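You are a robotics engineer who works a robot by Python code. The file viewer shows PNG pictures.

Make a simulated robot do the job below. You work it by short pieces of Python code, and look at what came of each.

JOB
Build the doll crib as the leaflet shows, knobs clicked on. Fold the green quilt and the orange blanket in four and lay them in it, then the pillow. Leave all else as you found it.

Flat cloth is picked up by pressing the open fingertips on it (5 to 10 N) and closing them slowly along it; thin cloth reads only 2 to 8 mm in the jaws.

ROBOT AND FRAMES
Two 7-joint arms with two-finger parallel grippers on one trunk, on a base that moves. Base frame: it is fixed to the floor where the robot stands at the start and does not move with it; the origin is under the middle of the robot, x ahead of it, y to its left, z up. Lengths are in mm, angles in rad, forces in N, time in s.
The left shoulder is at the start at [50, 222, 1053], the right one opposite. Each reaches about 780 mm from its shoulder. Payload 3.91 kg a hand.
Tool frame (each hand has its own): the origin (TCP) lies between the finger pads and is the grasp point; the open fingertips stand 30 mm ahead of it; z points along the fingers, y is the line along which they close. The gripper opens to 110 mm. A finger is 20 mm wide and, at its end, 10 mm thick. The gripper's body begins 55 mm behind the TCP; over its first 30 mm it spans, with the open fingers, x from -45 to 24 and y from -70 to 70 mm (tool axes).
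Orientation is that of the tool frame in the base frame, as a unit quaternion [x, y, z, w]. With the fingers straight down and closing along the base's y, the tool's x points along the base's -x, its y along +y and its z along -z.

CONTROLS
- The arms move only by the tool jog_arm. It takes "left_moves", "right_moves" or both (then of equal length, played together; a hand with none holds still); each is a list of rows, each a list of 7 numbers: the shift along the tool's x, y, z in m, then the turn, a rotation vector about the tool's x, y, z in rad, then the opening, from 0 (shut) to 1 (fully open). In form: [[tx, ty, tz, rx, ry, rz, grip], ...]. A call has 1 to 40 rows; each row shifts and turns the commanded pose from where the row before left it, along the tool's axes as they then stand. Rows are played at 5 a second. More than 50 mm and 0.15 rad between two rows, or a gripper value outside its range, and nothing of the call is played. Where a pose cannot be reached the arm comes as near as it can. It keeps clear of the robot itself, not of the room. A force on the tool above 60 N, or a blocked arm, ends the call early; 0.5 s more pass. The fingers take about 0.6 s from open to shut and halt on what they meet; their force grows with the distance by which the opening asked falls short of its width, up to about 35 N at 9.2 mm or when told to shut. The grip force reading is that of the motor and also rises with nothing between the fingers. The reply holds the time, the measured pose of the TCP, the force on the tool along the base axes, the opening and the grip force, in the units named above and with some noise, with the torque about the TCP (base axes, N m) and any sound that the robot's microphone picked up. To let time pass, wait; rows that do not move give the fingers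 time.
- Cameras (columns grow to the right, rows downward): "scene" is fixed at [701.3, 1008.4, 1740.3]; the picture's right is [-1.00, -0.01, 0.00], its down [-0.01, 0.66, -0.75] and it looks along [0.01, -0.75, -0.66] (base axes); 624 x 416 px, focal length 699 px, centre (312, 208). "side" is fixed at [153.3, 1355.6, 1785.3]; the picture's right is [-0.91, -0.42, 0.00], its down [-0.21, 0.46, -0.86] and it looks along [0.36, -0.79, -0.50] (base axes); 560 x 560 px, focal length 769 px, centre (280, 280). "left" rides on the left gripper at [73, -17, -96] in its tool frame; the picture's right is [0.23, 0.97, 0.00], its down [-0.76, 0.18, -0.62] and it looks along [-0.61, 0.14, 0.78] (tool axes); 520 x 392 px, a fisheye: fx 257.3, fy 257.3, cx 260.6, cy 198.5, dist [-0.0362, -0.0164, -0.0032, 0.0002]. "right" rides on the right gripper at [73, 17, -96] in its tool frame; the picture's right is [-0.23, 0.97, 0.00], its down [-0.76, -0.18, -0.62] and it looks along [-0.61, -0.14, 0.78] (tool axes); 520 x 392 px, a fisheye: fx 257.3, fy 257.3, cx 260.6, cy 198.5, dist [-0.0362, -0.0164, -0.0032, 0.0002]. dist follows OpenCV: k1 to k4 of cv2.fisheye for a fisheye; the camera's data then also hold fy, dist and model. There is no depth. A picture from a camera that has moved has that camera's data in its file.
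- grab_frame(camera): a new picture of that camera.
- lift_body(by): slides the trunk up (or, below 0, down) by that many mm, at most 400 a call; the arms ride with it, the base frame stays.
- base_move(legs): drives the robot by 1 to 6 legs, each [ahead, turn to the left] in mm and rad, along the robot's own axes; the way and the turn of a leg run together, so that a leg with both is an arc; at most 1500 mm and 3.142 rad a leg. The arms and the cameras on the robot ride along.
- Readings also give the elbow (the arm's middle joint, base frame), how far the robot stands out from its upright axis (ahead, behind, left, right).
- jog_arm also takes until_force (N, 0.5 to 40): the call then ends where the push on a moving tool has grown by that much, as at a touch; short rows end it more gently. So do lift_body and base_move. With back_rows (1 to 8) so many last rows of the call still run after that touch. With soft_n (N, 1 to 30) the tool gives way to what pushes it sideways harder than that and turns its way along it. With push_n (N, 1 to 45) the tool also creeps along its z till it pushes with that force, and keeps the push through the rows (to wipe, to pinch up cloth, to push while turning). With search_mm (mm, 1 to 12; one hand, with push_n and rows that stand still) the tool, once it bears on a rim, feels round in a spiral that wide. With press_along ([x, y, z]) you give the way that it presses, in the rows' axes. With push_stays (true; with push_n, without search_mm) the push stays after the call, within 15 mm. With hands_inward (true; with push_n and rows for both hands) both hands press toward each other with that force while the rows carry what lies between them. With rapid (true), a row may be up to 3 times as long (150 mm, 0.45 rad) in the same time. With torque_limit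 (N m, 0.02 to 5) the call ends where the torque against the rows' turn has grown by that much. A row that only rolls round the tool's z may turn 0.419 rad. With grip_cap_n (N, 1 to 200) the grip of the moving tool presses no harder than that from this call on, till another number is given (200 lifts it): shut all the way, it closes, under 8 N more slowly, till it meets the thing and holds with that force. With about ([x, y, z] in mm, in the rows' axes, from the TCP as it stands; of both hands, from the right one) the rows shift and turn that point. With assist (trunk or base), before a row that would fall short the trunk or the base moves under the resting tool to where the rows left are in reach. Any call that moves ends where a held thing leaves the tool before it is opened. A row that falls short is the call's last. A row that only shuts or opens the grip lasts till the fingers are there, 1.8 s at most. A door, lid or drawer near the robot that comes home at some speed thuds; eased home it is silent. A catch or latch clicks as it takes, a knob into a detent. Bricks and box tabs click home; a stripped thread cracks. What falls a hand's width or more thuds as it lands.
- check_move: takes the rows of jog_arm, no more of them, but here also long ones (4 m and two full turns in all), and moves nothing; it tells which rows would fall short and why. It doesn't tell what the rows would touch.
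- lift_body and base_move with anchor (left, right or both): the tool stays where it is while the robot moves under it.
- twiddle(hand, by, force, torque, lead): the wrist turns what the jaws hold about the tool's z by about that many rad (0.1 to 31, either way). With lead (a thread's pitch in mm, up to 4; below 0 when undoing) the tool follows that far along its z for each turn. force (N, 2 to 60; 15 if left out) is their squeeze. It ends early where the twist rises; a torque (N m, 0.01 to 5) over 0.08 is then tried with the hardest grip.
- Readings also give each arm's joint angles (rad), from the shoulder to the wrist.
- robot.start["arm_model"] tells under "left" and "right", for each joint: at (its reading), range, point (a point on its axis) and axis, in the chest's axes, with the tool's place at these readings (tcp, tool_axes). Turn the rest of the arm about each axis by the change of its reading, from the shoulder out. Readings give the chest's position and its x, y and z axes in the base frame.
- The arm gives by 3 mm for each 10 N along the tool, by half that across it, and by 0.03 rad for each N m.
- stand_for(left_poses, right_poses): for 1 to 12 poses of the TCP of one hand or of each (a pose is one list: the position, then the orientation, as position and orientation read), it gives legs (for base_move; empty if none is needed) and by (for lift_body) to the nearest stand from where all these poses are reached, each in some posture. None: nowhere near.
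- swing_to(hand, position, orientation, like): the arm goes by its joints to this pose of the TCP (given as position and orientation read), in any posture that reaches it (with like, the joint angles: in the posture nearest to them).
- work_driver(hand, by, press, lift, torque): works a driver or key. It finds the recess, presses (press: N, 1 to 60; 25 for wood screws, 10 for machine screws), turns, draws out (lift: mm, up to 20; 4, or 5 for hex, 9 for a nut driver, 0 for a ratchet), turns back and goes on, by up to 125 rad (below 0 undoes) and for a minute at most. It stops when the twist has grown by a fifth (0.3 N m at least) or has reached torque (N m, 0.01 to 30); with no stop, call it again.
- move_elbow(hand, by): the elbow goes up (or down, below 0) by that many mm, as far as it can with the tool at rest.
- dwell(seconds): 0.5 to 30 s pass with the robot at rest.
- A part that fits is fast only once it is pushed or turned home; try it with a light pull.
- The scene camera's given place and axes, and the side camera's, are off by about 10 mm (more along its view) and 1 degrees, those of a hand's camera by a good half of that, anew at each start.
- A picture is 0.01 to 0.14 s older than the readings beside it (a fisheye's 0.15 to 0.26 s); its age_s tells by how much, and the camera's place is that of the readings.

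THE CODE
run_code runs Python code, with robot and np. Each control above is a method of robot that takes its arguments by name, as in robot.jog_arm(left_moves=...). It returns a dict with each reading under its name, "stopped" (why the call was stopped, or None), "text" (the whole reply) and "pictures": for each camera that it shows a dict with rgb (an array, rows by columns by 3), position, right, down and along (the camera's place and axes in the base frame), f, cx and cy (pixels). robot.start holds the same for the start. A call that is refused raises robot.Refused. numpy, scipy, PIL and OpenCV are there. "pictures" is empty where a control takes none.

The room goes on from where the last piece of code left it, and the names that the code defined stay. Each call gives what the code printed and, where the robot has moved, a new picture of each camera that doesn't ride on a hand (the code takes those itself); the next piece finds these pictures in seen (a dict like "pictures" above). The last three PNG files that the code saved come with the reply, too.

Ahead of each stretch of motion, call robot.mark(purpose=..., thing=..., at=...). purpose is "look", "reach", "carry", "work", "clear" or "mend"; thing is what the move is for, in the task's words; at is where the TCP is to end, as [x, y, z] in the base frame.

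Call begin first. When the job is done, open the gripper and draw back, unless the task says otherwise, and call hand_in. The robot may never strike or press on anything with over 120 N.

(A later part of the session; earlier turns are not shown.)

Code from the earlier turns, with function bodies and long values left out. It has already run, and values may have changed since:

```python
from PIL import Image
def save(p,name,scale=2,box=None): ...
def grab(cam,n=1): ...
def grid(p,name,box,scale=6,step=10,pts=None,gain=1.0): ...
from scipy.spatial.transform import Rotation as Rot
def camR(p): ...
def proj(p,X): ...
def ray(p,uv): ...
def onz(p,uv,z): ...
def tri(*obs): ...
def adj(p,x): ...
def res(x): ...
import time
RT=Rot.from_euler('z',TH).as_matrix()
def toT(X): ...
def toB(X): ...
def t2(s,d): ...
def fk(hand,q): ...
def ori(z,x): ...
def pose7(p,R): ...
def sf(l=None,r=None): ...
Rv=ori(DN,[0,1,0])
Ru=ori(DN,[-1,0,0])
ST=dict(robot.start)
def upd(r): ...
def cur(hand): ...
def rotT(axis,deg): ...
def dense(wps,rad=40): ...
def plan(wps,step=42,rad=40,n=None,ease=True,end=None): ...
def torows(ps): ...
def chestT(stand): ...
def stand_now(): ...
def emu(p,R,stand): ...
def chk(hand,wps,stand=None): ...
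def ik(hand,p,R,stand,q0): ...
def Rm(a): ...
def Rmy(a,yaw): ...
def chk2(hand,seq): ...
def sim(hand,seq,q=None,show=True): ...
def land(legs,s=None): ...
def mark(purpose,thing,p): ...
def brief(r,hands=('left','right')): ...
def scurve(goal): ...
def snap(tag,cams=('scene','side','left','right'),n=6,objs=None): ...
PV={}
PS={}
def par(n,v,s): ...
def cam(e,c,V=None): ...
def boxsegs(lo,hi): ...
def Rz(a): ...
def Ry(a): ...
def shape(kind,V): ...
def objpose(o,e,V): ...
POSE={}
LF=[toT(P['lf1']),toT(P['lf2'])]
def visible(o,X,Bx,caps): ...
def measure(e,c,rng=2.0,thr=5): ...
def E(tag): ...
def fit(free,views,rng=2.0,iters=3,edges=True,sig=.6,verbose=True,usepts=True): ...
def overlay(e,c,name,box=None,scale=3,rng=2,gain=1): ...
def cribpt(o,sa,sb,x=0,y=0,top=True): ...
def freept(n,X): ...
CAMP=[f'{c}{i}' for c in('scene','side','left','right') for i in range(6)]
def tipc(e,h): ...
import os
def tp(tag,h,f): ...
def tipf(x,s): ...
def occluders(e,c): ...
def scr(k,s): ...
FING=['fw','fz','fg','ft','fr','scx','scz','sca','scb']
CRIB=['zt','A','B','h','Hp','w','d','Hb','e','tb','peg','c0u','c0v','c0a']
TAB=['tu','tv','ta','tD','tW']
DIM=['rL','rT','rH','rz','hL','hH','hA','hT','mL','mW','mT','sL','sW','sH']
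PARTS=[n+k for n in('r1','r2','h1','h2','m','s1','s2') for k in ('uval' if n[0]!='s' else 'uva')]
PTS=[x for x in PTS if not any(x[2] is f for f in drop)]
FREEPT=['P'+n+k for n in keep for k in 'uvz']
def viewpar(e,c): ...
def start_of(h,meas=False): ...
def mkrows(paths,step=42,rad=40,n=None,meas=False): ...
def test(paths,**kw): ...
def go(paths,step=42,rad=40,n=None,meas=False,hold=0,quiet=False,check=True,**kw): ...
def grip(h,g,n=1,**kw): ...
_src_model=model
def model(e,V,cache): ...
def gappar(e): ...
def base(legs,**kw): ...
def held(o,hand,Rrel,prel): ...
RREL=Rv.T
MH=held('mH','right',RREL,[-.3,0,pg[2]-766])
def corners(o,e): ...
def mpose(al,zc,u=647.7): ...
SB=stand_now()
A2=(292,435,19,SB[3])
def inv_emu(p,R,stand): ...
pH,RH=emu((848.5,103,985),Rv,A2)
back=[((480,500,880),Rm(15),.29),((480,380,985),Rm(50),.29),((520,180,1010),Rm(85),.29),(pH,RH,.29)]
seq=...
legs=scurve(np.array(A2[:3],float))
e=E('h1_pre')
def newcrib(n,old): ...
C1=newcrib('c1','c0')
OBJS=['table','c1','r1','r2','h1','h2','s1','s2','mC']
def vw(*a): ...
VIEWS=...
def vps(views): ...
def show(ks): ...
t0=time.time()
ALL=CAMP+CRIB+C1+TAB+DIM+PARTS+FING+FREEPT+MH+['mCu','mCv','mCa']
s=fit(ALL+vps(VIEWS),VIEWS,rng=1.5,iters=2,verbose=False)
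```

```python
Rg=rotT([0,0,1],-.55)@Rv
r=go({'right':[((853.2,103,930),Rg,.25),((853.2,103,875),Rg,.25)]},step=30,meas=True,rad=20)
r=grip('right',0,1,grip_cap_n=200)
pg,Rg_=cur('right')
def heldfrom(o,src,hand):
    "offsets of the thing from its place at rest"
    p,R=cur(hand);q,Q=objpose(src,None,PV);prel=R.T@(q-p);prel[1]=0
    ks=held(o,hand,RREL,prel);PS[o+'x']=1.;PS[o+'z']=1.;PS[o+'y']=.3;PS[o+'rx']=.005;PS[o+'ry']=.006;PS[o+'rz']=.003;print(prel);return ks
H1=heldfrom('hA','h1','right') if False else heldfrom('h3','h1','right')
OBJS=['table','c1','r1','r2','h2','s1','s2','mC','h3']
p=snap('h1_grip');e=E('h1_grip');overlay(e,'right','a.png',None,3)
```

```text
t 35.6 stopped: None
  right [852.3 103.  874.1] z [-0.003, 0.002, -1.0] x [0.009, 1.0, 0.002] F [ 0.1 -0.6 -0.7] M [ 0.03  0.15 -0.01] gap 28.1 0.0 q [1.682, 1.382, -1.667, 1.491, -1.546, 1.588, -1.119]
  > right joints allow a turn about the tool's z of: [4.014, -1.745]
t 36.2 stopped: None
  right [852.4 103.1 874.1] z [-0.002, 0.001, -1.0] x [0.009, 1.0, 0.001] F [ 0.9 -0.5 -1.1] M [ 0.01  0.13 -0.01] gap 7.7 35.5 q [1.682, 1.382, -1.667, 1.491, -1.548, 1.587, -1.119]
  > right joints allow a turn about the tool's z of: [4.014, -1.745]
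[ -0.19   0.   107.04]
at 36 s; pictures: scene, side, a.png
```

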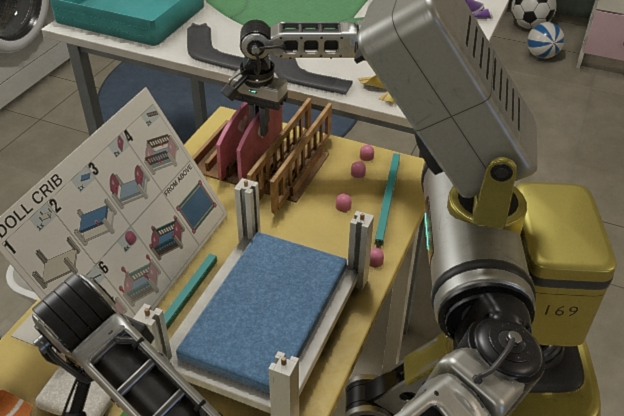

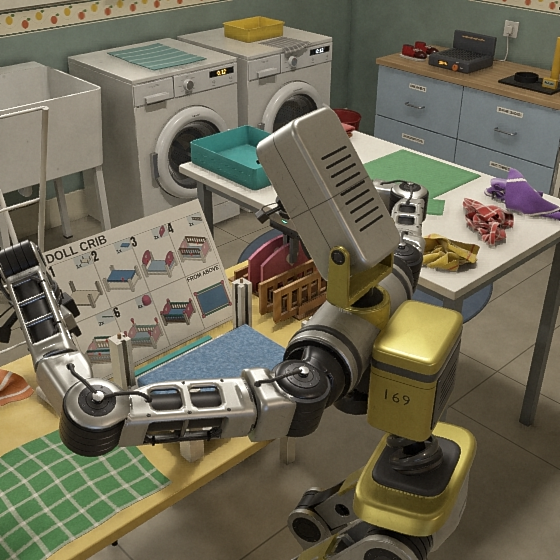

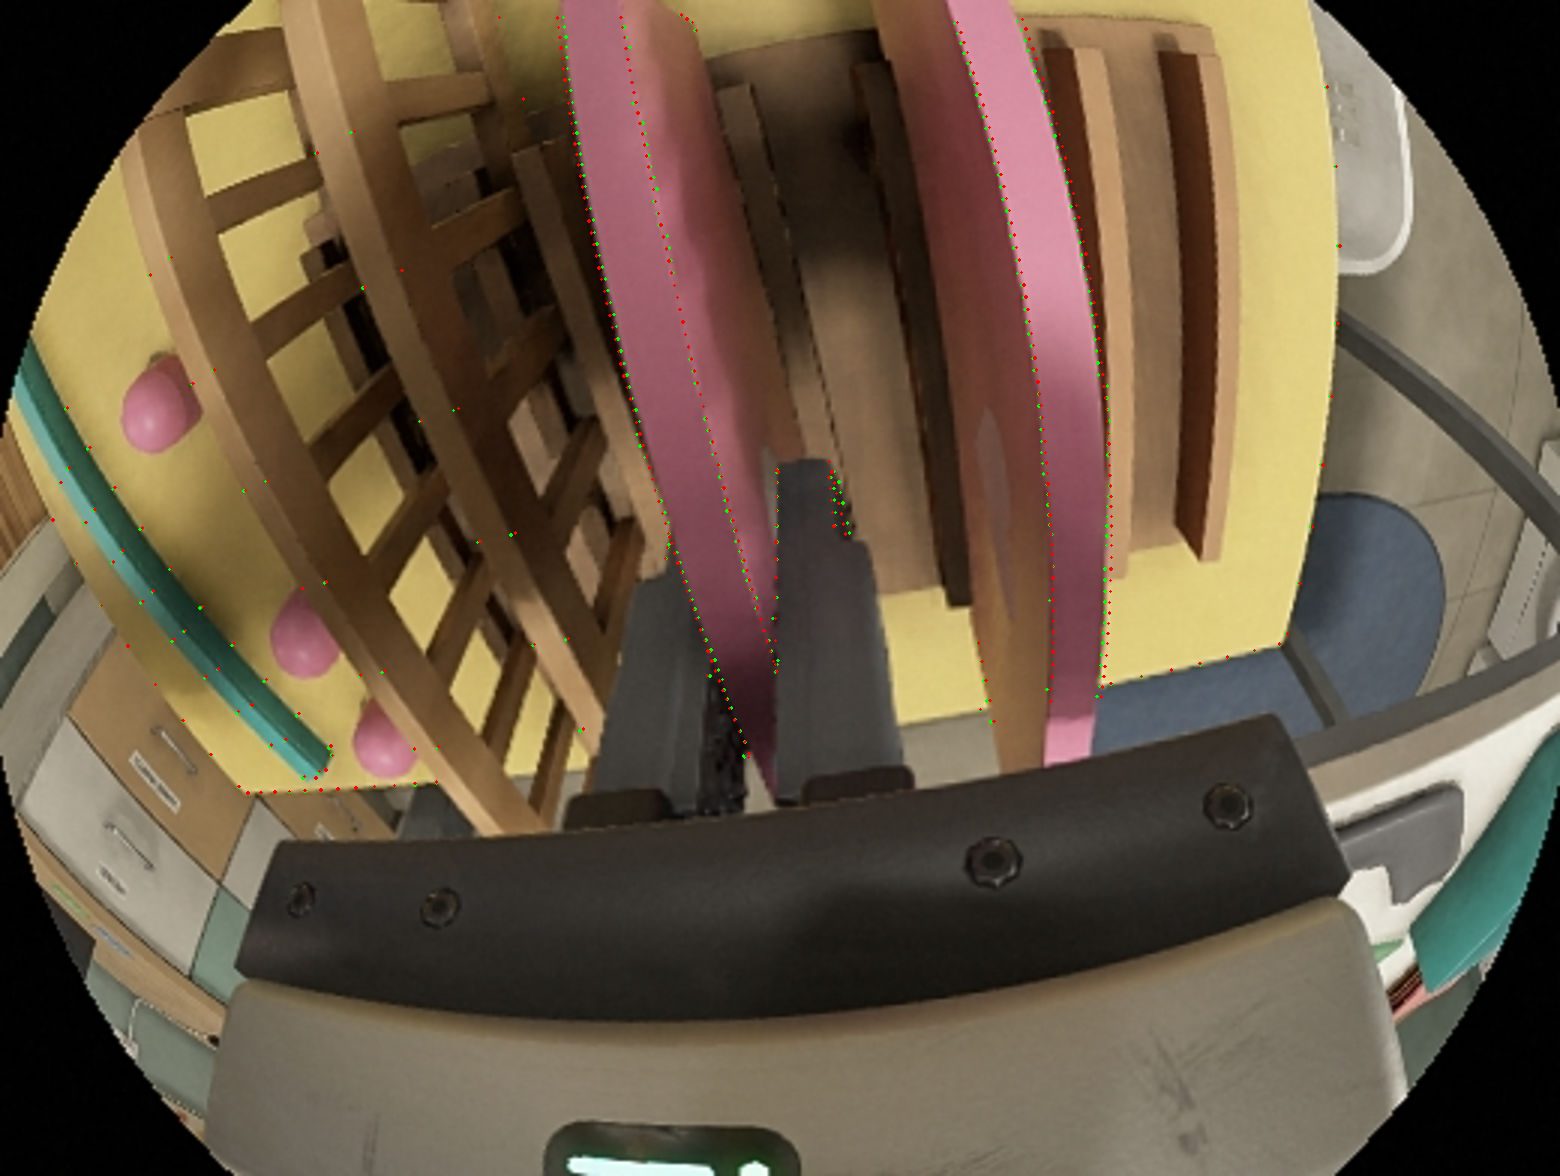

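```python
def slotpose(c,which,zb):
    "pose of a board's own axes: middle of its lower edge at height zb"
    a=PV[c+'a'];o=np.array([PV[c+'u'],PV[c+'v'],zb])
    d,t={'L':([0,160,0],np.pi/2),'R':([0,-160,0],np.pi/2),'F':([110,0,0],0),'N':([-110,0,0],0)}[which]
    return o+Rz(a)@d,Rz(a+t)
def tcp_for(o,hand,q,Q):
    e0={hand:(np.zeros(3),np.eye(3))};a,B=POSE[o](e0,PV);R=Q@B.T;return q-R@a,R
ZP=PV['zt']+PV['Hp']
T1=tcp_for('h3','right',*slotpose('c1','L',ZP+6));print(T1)
pa_={'right':[((852.6,103,1030),Rg),((700,330,1065),rotT([0,0,1],60)@Rv),((647.5,560,1058),T1[1]),(T1[0]+[0,0,18],T1[1]),T1]}
test(pa_,rad=30)
```

```text
(array([ 647.39,  671.39, 1033.38]), array([[-1.,  0.,  0.],
       [ 0.,  1.,  0.],
       [ 0.,  0., -1.]]))
22 rows: every row is in reach
at 36 s; pictures: scene, side
```

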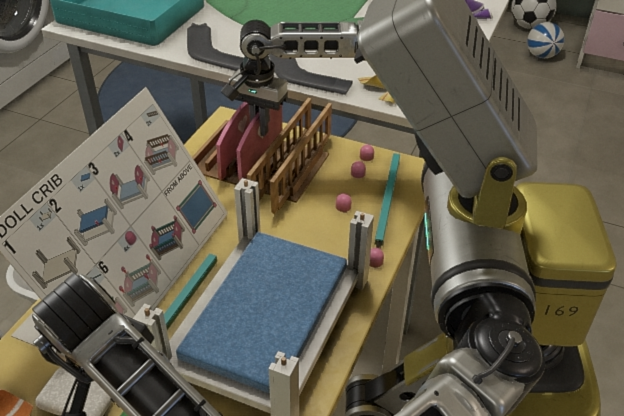

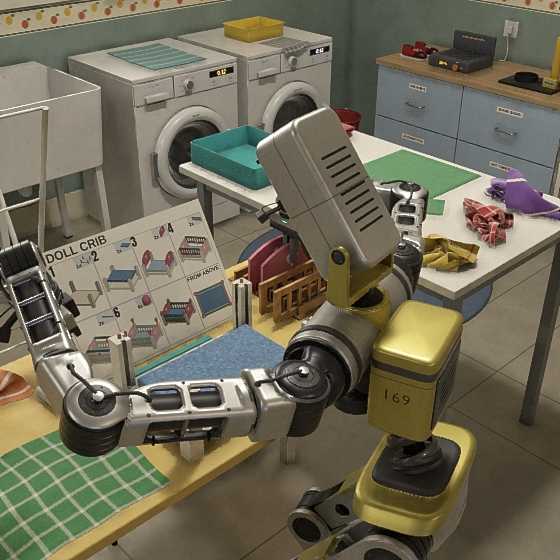

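```python
mark('carry','end board',T1[0]-[0,0,121])
r=go(pa_,rad=30)
p=snap('h1_over',n=8);e=E('h1_over')
overlay(e,'right','a.png',None,3);overlay(e,'left','b.png',(100,100,400,280),5);overlay(e,'scene','c.png',(120,220,330,416),6)
```

```text
t 41.0 stopped: None
  right [ 647.6  671.5 1033.1] z [-0.002, 0.002, -1.0] x [-1.0, 0.002, 0.002] F [-0.8 -0.7 -0.4] M [-0.07 -0.12  0.14] gap 7.7 35.5 q [2.011, -0.126, -1.56, 1.15, -1.15, 1.7, -1.499]
  > right joints allow a turn about the tool's z of: [4.887, -1.571]
at 41 s; pictures: scene, side, a.png, b.png, c.png
```

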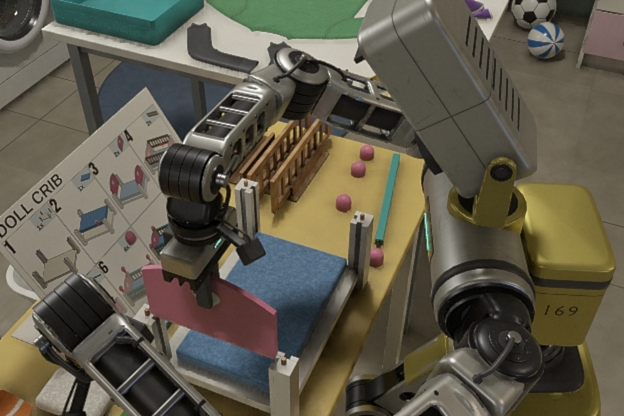

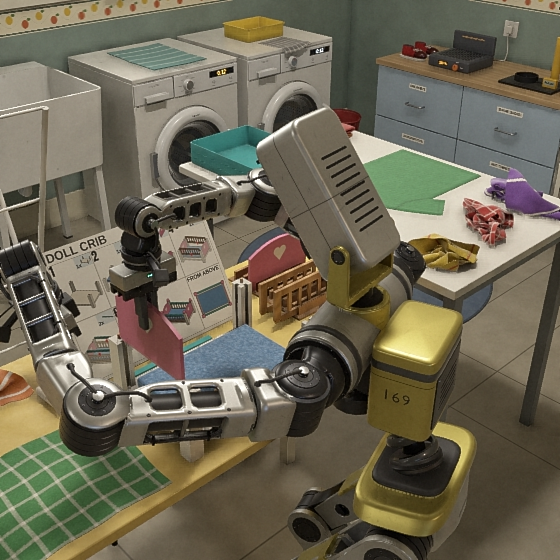

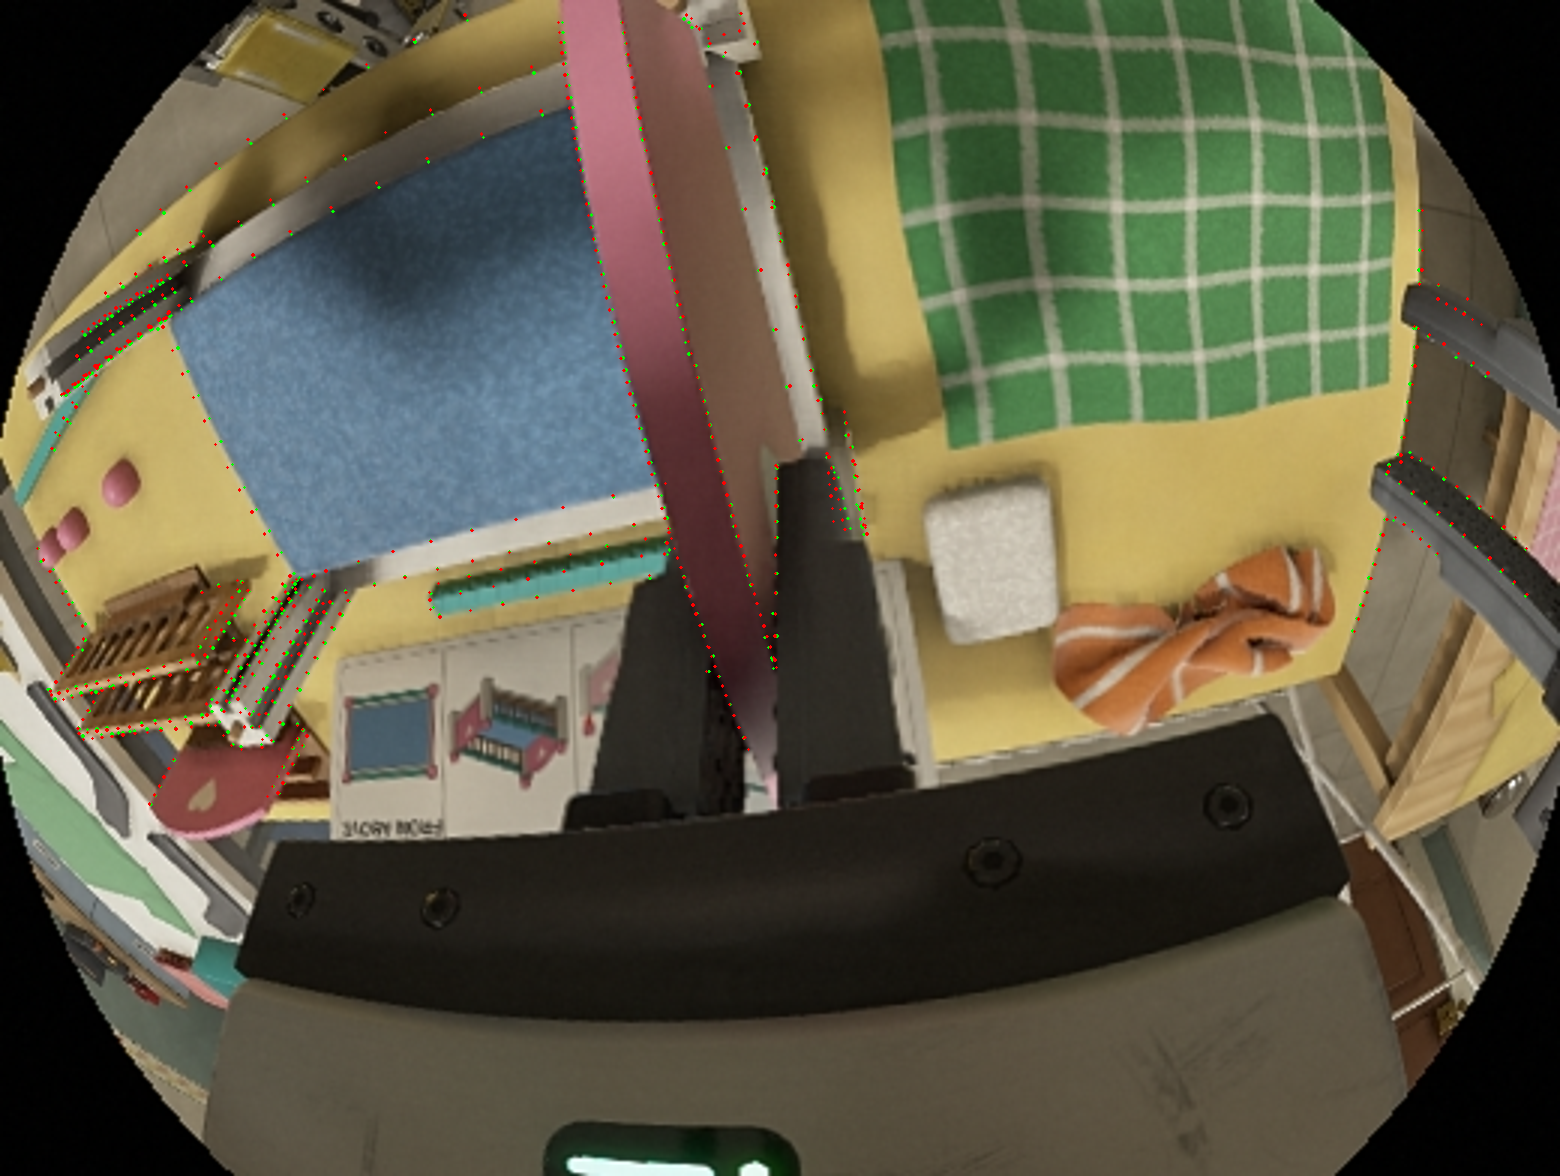

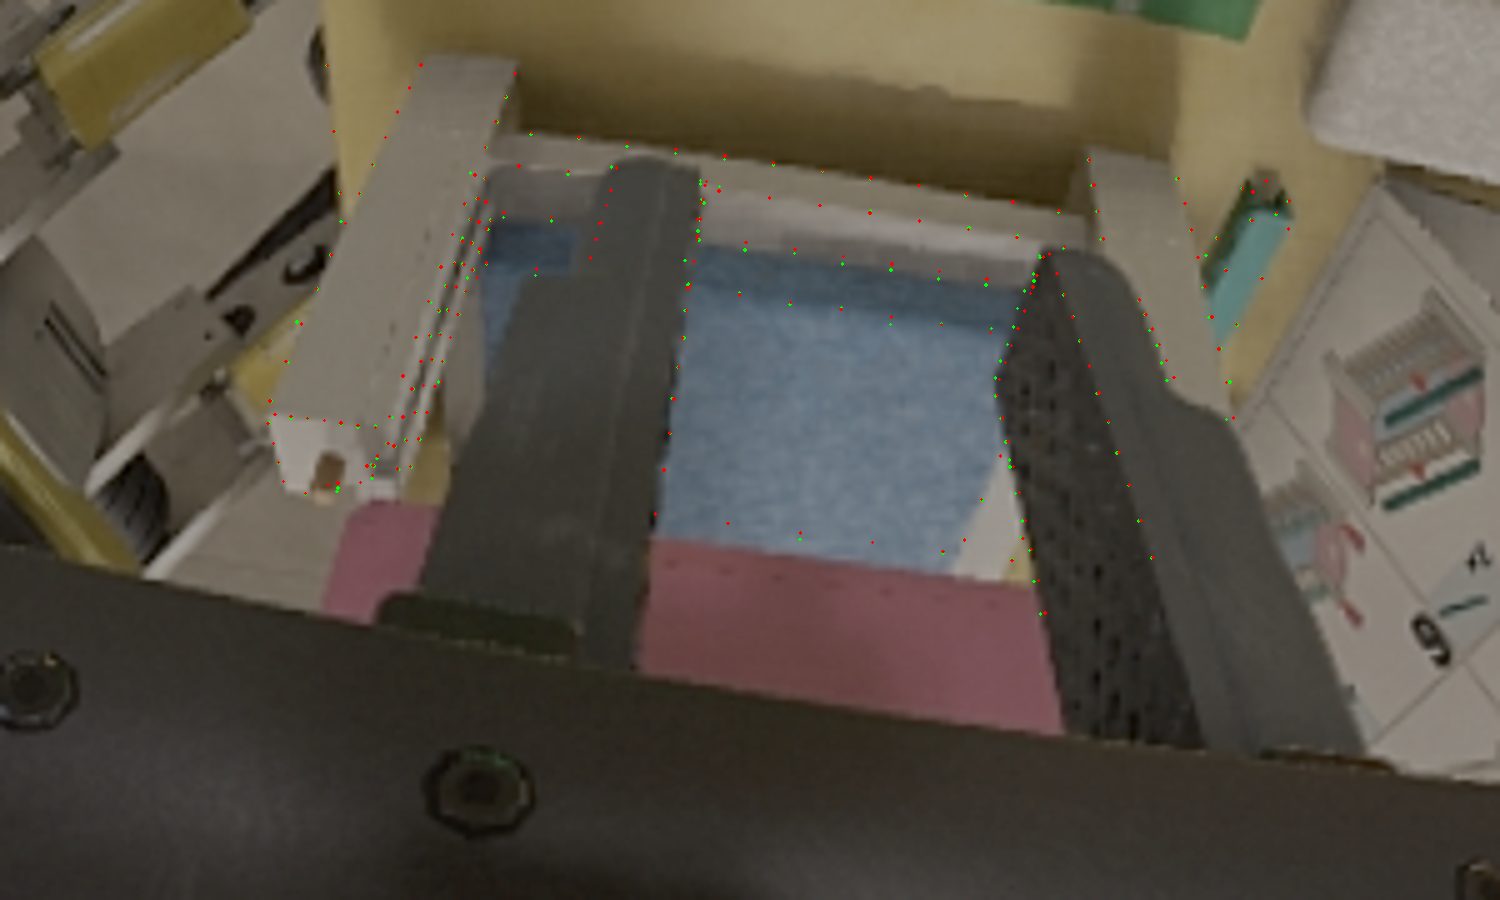

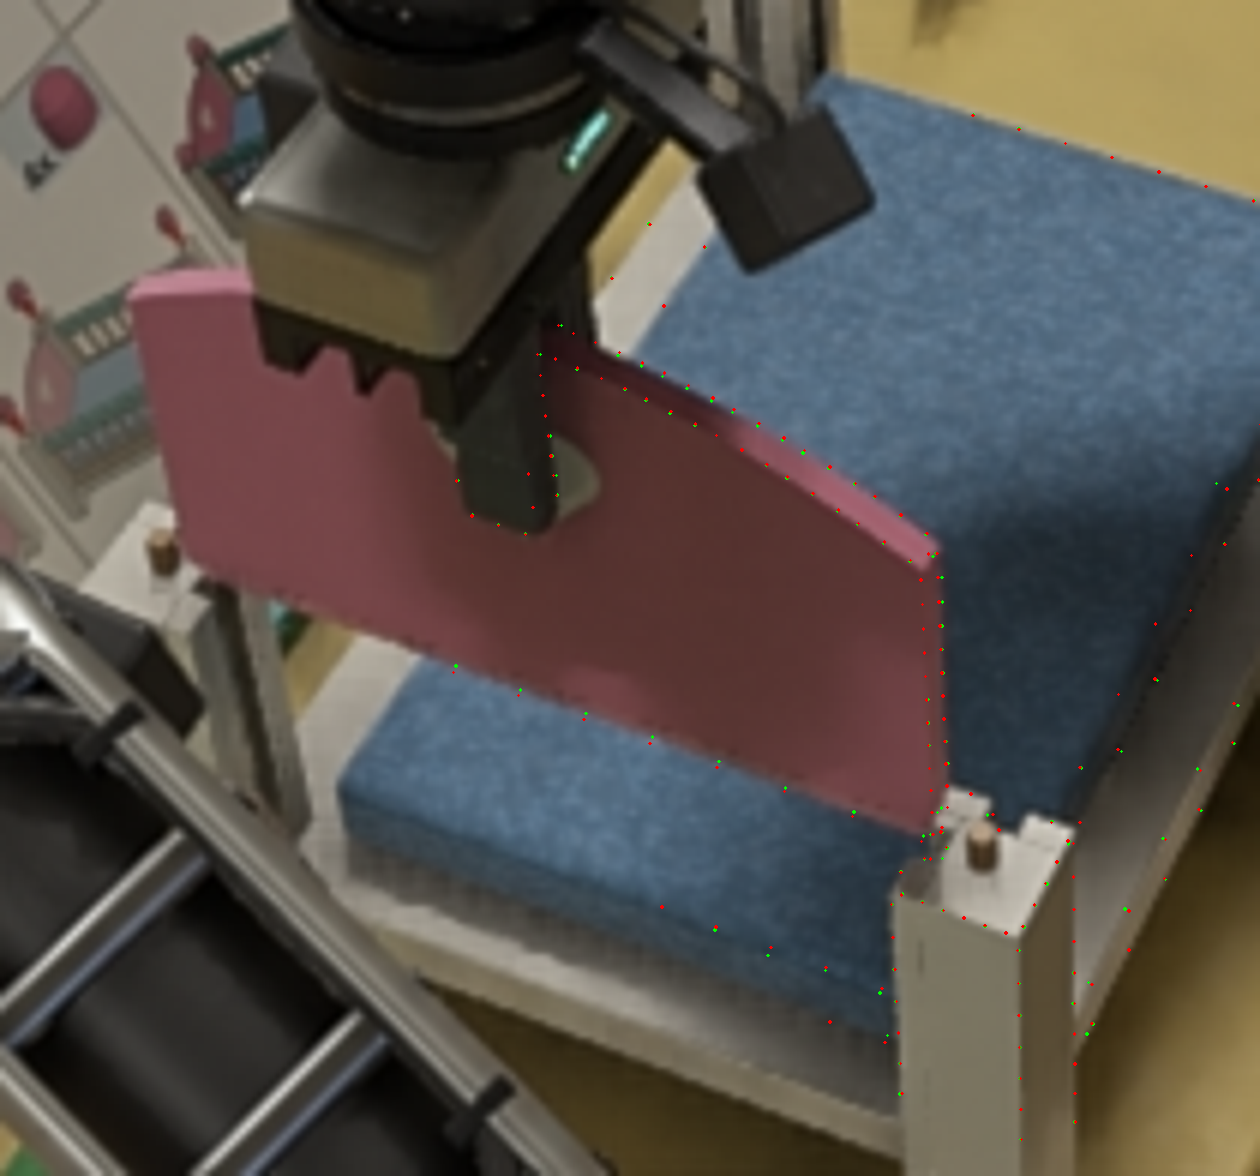

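```python
def herr(e,h,V):
    k=e['tag']+h
    if k+'0' not in V: return np.zeros(3),np.eye(3)
    y=np.array([V[f'{k}{i}'] for i in range(6)]);return y[:3],Rot.from_rotvec(y[3:]).as_matrix()
def cam(e,c,V=None):
    V=PV if V is None else V;p=e['pics'][c];x=np.array([V[f'{c}{i}'] for i in range(6)])
    if '_R' not in p: p['_R']=camR(p)
    R=p['_R'];pos=toT(np.array(p['position'])+R@x[:3]);R=RT.T@R@Rot.from_rotvec(x[3:]).as_matrix()
    if c in('left','right'):
        d,Q=herr(e,c,V);pos=e[c][0]+d+Q@(pos-e[c][0]);R=Q@R
    q=dict(p);q['position']=pos;q['right'],q['down'],q['along']=R.T;return q
def model(e,V,cache):
    e2=dict(e);e2['gl']=e['gl']+V.get(e['tag']+'gl',0);e2['gr']=e['gr']+V.get(e['tag']+'gr',0)
    for h in('left','right'):
        d,Q=herr(e,h,V);e2[h]=(e[h][0]+d,Q@e[h][1])
    return _src_model(e2,V,cache)
def truepose(o,e):
    e2=dict(e)
    for h in('left','right'):
        d,Q=herr(e,h,PV);e2[h]=(e[h][0]+d,Q@e[h][1])
    return objpose(o,e2,PV)
def tp(tag,h,f):
    def g(V):
        e=E(tag);d,Q=herr(e,h,V);return e[h][0]+d+Q@e[h][1]@f(V)
    return g
# rebuild the finger points with the hand's error in them
PTS=[x for x in PTS if 'tp.' not in x[2].__qualname__]
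for h,l in (('right',[((1,-1),(162.5,176.6)),((-1,-1),(174.3,199.2)),((1,1),(348.6,139.4)),((-1,1),(349.8,167))]),('left',[((1,-1),(173.3,122.3)),((-1,-1),(171.5,152.5)),((1,1),(364.3,162.6)),((-1,1),(351.6,188))])):
    for a,uv in l: PTS.append(('start',h,tp('start',h,tipf(*a)),uv,.5))
for h,l in (('right',[(99.6,299.3),(146.2,302.1),(330.4,286.6),(408.8,268.1)]),('left',[(105.6,237.6),(195.2,257.6),(397.2,278.2),(441.8,277.6)])):
    for a,uv in zip((('scb',-1),('sca',-1),('sca',1),('scb',1)),l): PTS.append(('start',h,tp('start',h,scr(*a)),uv,.5))
def viewpar(e,c):
    ks=[f"{e['tag']}{c}{i}" for i in range(6)]
    for i,k in enumerate(ks):
        if k not in PV: par(k,0,.5 if i<3 else .0015)
        PS[k]=.5 if i<3 else .0015
    return ks
def vps(views):
    out=[]
    for e,c in views:
        for k in (viewpar(e,c) if c in('left','right') else [])+(gappar(e) if e['tag'] not in('start','A') else []):
            if k not in out: out.append(k)
    return out
def occluders(e,c):
    Bx=[];caps=[]
    d=np.array([LF[0][0]-LF[1][0],0,LF[0][2]-LF[1][2]]);L=np.linalg.norm(d);d/=L
    Bx.append((LF[1],np.array([d,[0,1,0],np.cross(d,[0,1,0])]).T,np.array([0,-425,-1]),np.array([L,3,1]),0))
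    Bx.append((np.array([0,0,PV['zt']]),np.eye(3),np.array([735,15,0]),np.array([995,190,38]),0))
    Bx.append((np.array([0,0,PV['zt']]),np.eye(3),np.array([800,720,0]),np.array([1050,1000,30]),0))
    o,Q=chestT(e['stand'])
    for h,g in(('left',e['gl']),('right',e['gr'])):
        p,R=e[h]
        for lo,hi in (((-13,g/2+1,-60),(13,g/2+22,-44)),((-13,-g/2-22,-60),(13,-g/2-1,-44)),((-26,-60,-100),(25.5,60,-55)),((-47,-22,-110),(-20,22,-55))): Bx.append((p,R,np.array(lo),np.array(hi),0))
        pts=fk(h,e['q'][h])[2]@Q.T+o
        if c!=h: caps+=[(pts[1],pts[3],58),(pts[3],pts[5],44),(pts[5],p-R[:,2]*120,40),(p+R@[82,0,-105],p+R@[40,0,-140],24)]
    if c in('scene','side'): caps+=[(o+Q@[0,-200,0],o+Q@[0,200,0],80),(o+Q@[-100,0,-500],o+Q@[-100,0,50],140),(o+Q@[0,0,150],o+Q@[100,0,380],90)]
    return Bx,caps
e=E('h1_over')
ims=[]
for c,b,sc in (('left',(145,175,205,230),12),('scene',(260,335,310,381),14.4)):
    grid(e['pics'][c],'t.png',b,sc,5,gain=1.5);ims.append(np.array(Image.open('t.png'))[:660,:720])
Image.fromarray(np.hstack(ims)).save('a.png')
ims=[]
for t,c,b,sc in (('h1_over','right',(200,0,260,45),12),('h1_grip','right',(200,0,260,45),12)):
    grid(E(t)['pics'][c],'t.png',b,sc,5,gain=1.3);ims.append(np.array(Image.open('t.png')))
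Image.fromarray(np.hstack(ims)).save('b.png');os.remove('t.png')
grid(e['pics']['side'],'c.png',(100,270,210,400),9,10)
```

```text
at 41 s; pictures: a.png, b.png, c.png
```

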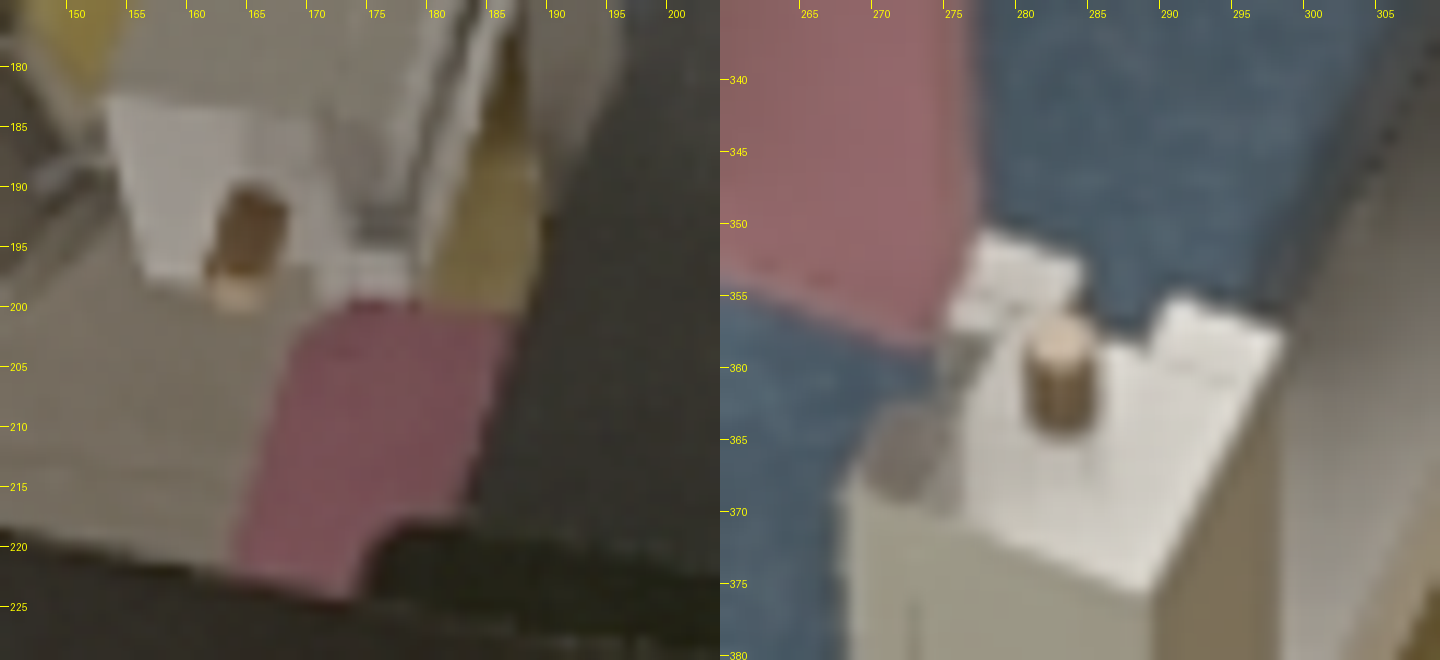

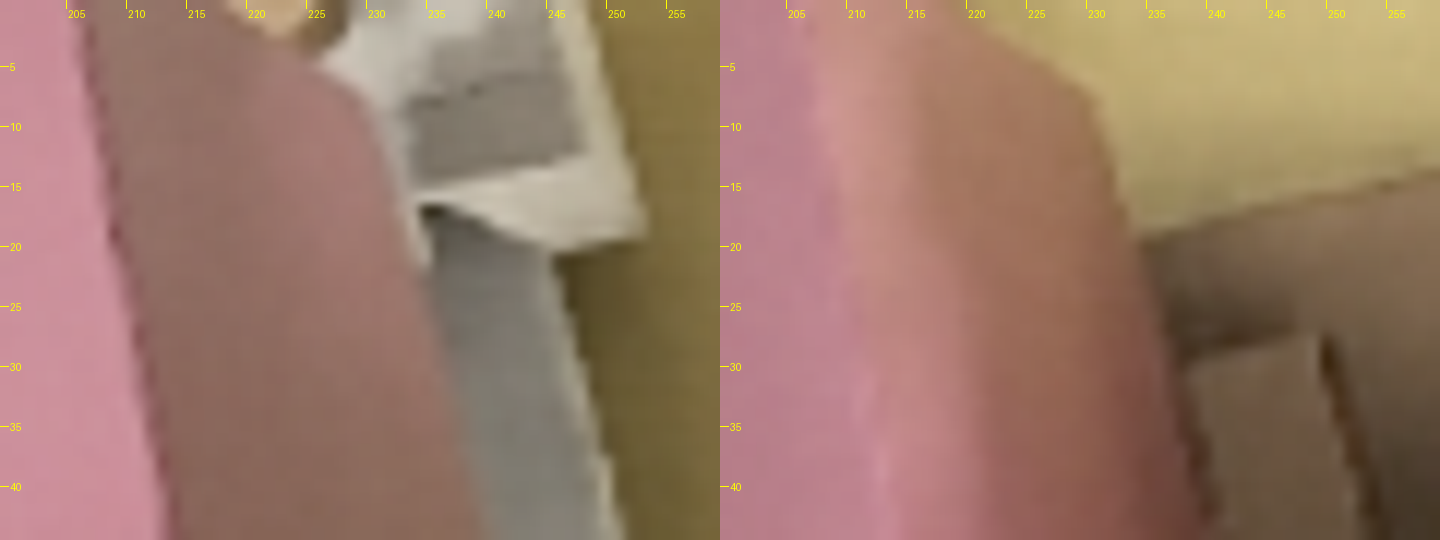

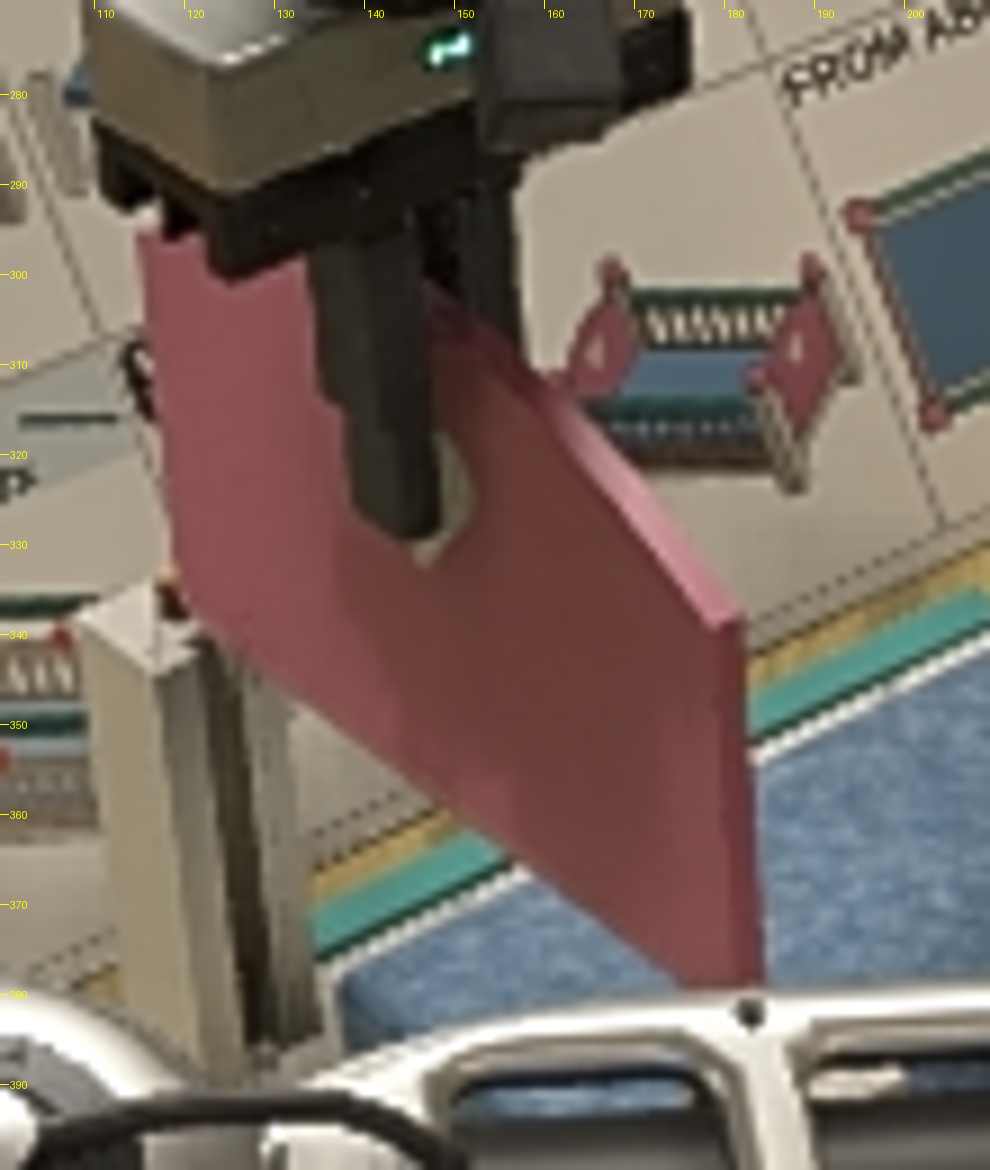

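```python
par('ch',2.2,1)
_shape0=shape
def shape(kind,V):
    S,Bx=_shape0(kind,V)
    if kind in 'hr':
        T=V[kind+'T']/2;S2=[]
        for a,b in S:
            a=a.copy();b=b.copy()
            if a[2]==0 and b[2]==0:
                if a[1]==b[1]: continue
                for x in(a,b): x[0]*=1-V['ch']/T;x[1]-=np.sign(x[1])*6
            elif a[2]==0: a[2]=7
            S2.append((a,b))
        S=S2;Bx=[(lo+[0,0,4],hi) for lo,hi in Bx]
    return S,Bx
def report(o,e,c,which):
    q,Q=truepose(o,e);q0,Q0=slotpose(c,which,PV['zt']+PV['Hp']);L=PV[o[0]+'L']/2
    ends=[Q0.T@(q+Q@[0,s*L,0]-q0)-[0,s*L,0] for s in(-1,1)]
    print('ends (across, along, up):',np.round(ends,2).tolist(),'tilt deg',np.degrees(Rot.from_matrix(Q0.T@Q).as_rotvec()).round(2))
V1=vw(('h1_over','sdlr'),('h1_grip','sr'));PS['h3z']=3
s=fit(H1+vps(V1)+['ch','hH','hL'],V1,rng=3,iters=2,usepts=False,verbose=False)
s=fit(H1+vps(V1)+['ch','hH','hL'],V1,rng=1.5,iters=2,usepts=False)
report('h3',e,'c1','L')
overlay(e,'scene','c.png',(120,220,330,416),6)
```

```text
cost 272.8 n 2713
h3x=-0.46(0.35), h3y=-0.34(0.12), h3z=1.85(0.50), h3rx=-0.57(0.13), h3ry=-0.29(0.19), h3rz=-0.06(0.06), h1_overgl=-0.50(0.14), h1_overgr=0.46(0.18), h1_overleft0=-0.36(0.24), h1_overleft1=0.34(0.31), h1_overleft2=-0.05(0.30), h1_overleft3=0.01(0.06), h1_overleft4=-0.06(0.05), h1_overleft5=0.07(0.06), h1_overright0=-1.28(0.17), h1_overright1=0.89(0.14), h1_overright2=2.49(0.23), h1_overright3=-0.24(0.03), h1_overright4=0.07(0.05), h1_overright5=-0.05(0.02), h1_gripgl=0.00(1.50), h1_gripgr=0.20(0.17), h1_gripright0=0.43(0.08), h1_gripright1=0.51(0.31), h1_gripright2=-0.10(0.13), h1_gripright3=-0.01(0.06), h1_gripright4=-0.10(0.03), h1_gripright5=0.11(0.04), ch=2.05(0.42), hH=98.74(0.33), hL=199.60(0.42)
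ends (across, along, up): [[1.31, 0.46, 6.52], [1.65, 0.46, 6.23]] tilt deg [-0.08 -0.42 -0.1 ]
at 41 s; pictures: c.png
```

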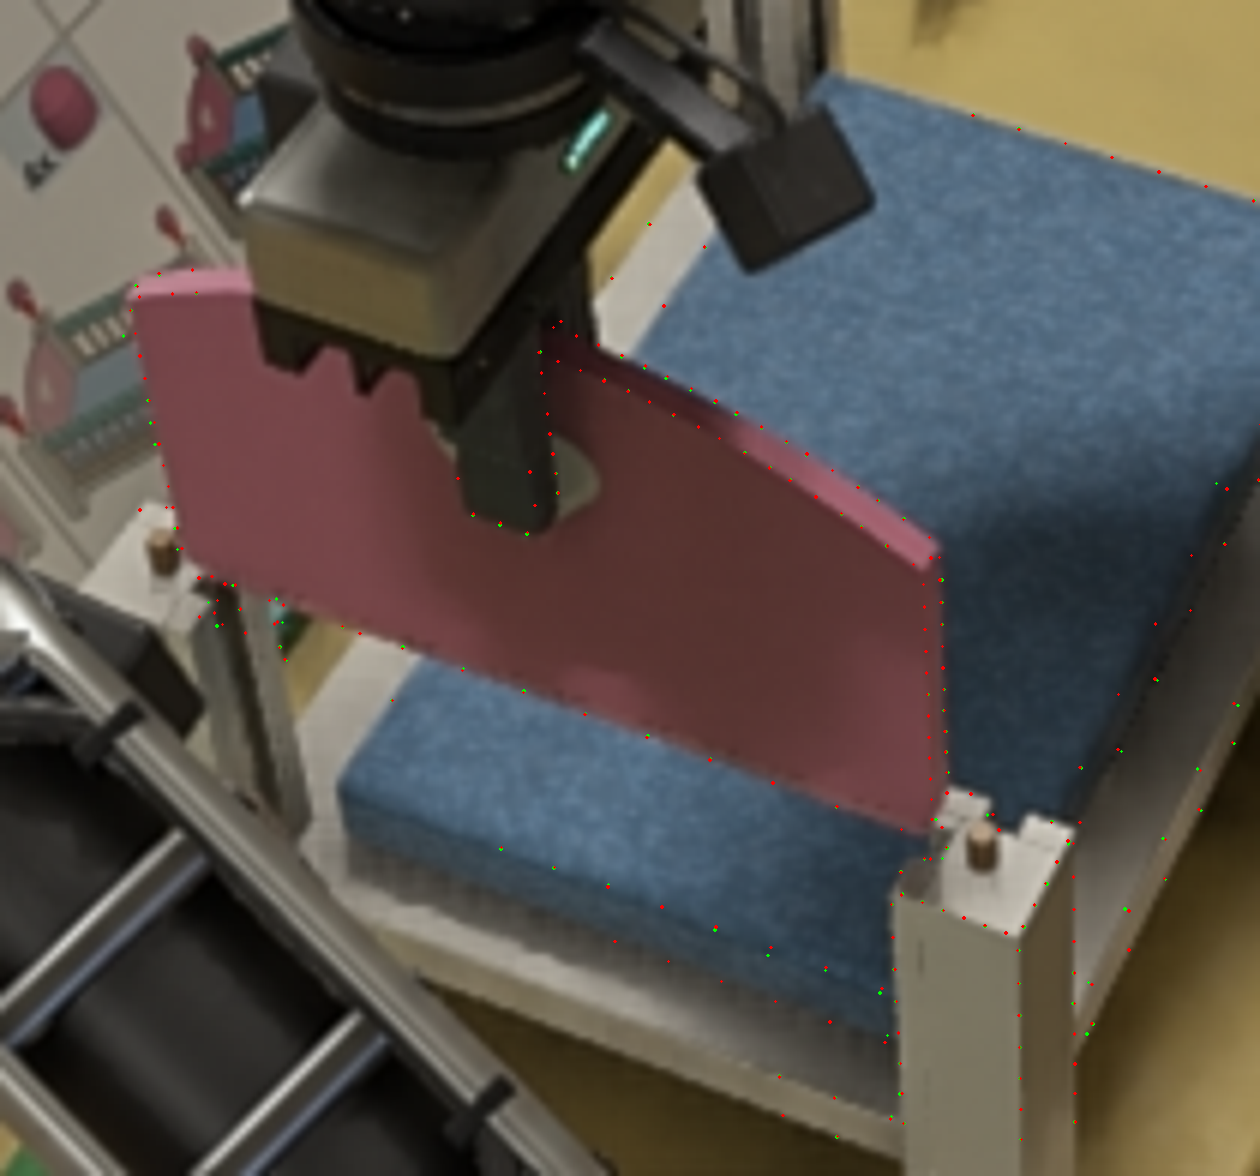

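```python
PS['h3y']=.15;PS['h3rx']=.002;PS['h3rz']=.002;PS['h3ry']=.003
VIEWS=vw(('start','sdlr'),('A','slr'),('m_pre','slr'),('m_over','slr'),('m_done','sr'),('h1_pre','slr'),('h1_grip','sr'),('h1_over','sdlr'))
t0=time.time()
ALL=CAMP+CRIB+C1+TAB+DIM+PARTS+FING+FREEPT+MH+['mCu','mCv','mCa','ch']+H1
s=fit(ALL+vps(VIEWS),VIEWS,rng=1.5,iters=2,verbose=False);print(time.time()-t0,s.cost,len(s.fun))
show(CAMP);show(CRIB+C1);show(DIM+['ch']);show(PARTS);show(FING);show(H1)
for t in('start','A','m_pre','m_over','m_done','h1_pre','h1_grip','h1_over'):
    print(t,[np.round([PV.get(f'{t}{h}{i}',0)*(1 if i<3 else 57.3) for i in range(6)],2).tolist() for h in('left','right')])
report('h3',e,'c1','L')
```

```text
38.004990100860596 918.4855136549348 10663
scene0=-11.42, scene1=-0.50, scene2=19.34, scene3=-0.71, scene4=0.38, scene5=-0.40, side0=-0.82, side1=-3.21, side2=2.05, side3=-0.11, side4=0.66, side5=-0.06, left0=-6.83, left1=5.37, left2=3.08, left3=0.50, left4=0.15, left5=0.29, right0=2.25, right1=-4.55, right2=-2.65, right3=-0.40, right4=0.40, right5=-0.26
zt=758.00, A=220.07, B=320.01, h=15.90, Hp=161.61, w=9.43, d=6.66, Hb=46.19, e=5.60, tb=17.47, peg=10.05, c0u=647.67, c0v=511.27, c0a=0.01, c1u=647.69, c1v=511.28, c1a=-0.01
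rL=299.51, rT=8.03, rH=89.24, rz=7.47, hL=199.72, hH=99.69, hA=29.70, hT=7.89, mL=291.44, mW=176.79, mT=23.92, sL=279.47, sW=14.52, sH=17.27, ch=1.92
r1u=753.28, r1v=104.06, r1a=-0.53, r1l=0.33, r2u=804.22, r2v=103.46, r2a=-0.59, r2l=-0.30, h1u=853.54, h1v=103.09, h1a=-0.52, h1l=-2.29, h2u=903.74, h2v=102.43, h2a=-0.55, h2l=-2.32, mu=965.28, mv=102.21, ma=-0.53, ml=-0.42, s1u=558.92, s1v=106.35, s1a=10.61, s2u=809.07, s2v=546.52, s2a=-0.37
fw=9.66, fz=29.19, fg=0.61, ft=9.42, fr=-0.68, scx=22.78, scz=-64.20, sca=25.33, scb=46.16
h3x=-0.59, h3y=-11.62, h3z=2.54, h3rx=-0.16, h3ry=-0.12, h3rz=-0.05
start [[-0.42, -0.23, 0.24, -0.08, -0.0, -0.06], [0.06, 0.49, -0.01, 0.07, 0.09, -0.01]]
A [[0.06, -0.35, -0.32, -0.08, -0.0, -0.09], [-0.03, -0.3, -0.59, 0.09, 0.14, -0.14]]
m_pre [[0.32, -0.33, -0.09, -0.01, 0.04, 0.02], [-0.04, -0.18, 0.44, -0.1, 0.27, 0.1]]
m_over [[0.33, -0.42, -0.23, -0.04, 0.04, -0.04], [-0.84, -0.26, -0.26, -0.08, 0.04, -0.12]]
m_done [[0.0, 0.0, 0.0, 0.0, 0.0, 0.0], [0.42, 0.38, -0.49, 0.03, 0.08, 0.02]]
h1_pre [[0.46, -0.31, -0.02, -0.02, 0.03, 0.03], [0.44, 0.11, -0.51, -0.01, -0.09, 0.08]]
h1_grip [[0.0, 0.0, 0.0, 0.0, 0.0, 0.0], [0.55, 0.29, -0.18, 0.0, -0.08, 0.07]]
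h1_over [[0.0, 0.08, -0.22, 0.03, -0.0, 0.05], [-1.22, 1.04, 2.24, -0.24, 0.03, -0.04]]
ends (across, along, up): [[0.93, 0.65, 6.07], [1.27, 0.65, 6.24]] tilt deg [ 0.05 -0.01 -0.1 ]
at 41 s; pictures: none, as the robot has not moved
```

```python
def show(ks): print(', '.join(f'{k}={PV[k]*(57.3 if PS[k]<.1 else 1):.2f}' for k in ks))
def insert(o,hand,e,c,which,depth,force=9,over=2.5):
    q,Q=truepose(o,e);q0,Q0=slotpose(c,which,PV['zt']+PV['Hp']);p,R=e[hand]
    D=Q0@Q.T;R1=D@R;base_=q0+D@(p-q)
    return go({hand:[(base_+[0,0,2.5],R1),(base_+[0,0,-depth-over],R1)]},step=5,rad=1,meas=True,until_force=force),base_
mark('work','end board',T1[0]-[0,0,121])
r,b_=insert('h3','right',e,'c1','L',PV['Hp']-PV['Hb']);print(b_,b_[2]-cur('right')[0][2])
p=snap('h1_in');e=E('h1_in');overlay(e,'scene','a.png',(120,220,330,416),6);overlay(e,'left','b.png',(100,100,400,280),5)
```

```text
t 47.2 stopped: stopped in row 27 (right hand): the force on the tool changed by as much as was asked; the commanded pose now lies on the row's line, as far along as the tool got
  right [648.6 670.6 913.2] z [-0.001, 0.004, -1.0] x [-1.0, 0.002, 0.001] F [-0.3 -1.1  0.6] M [0.21 0.03 0.03] gap 7.7 34.7 q [1.826, -0.091, -1.712, 1.326, -1.283, 1.475, -1.419]
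  > right joints allow a turn about the tool's z of: [4.712, -1.571]
  > stopped in row 27 (right hand): the force on the tool changed by as much as was asked; the commanded pose now lies on the row's line, as far along as the tool got
[ 648.16  670.45 1026.95] 113.74700423342586
at 47 s; pictures: scene, side, a.png, b.png
```

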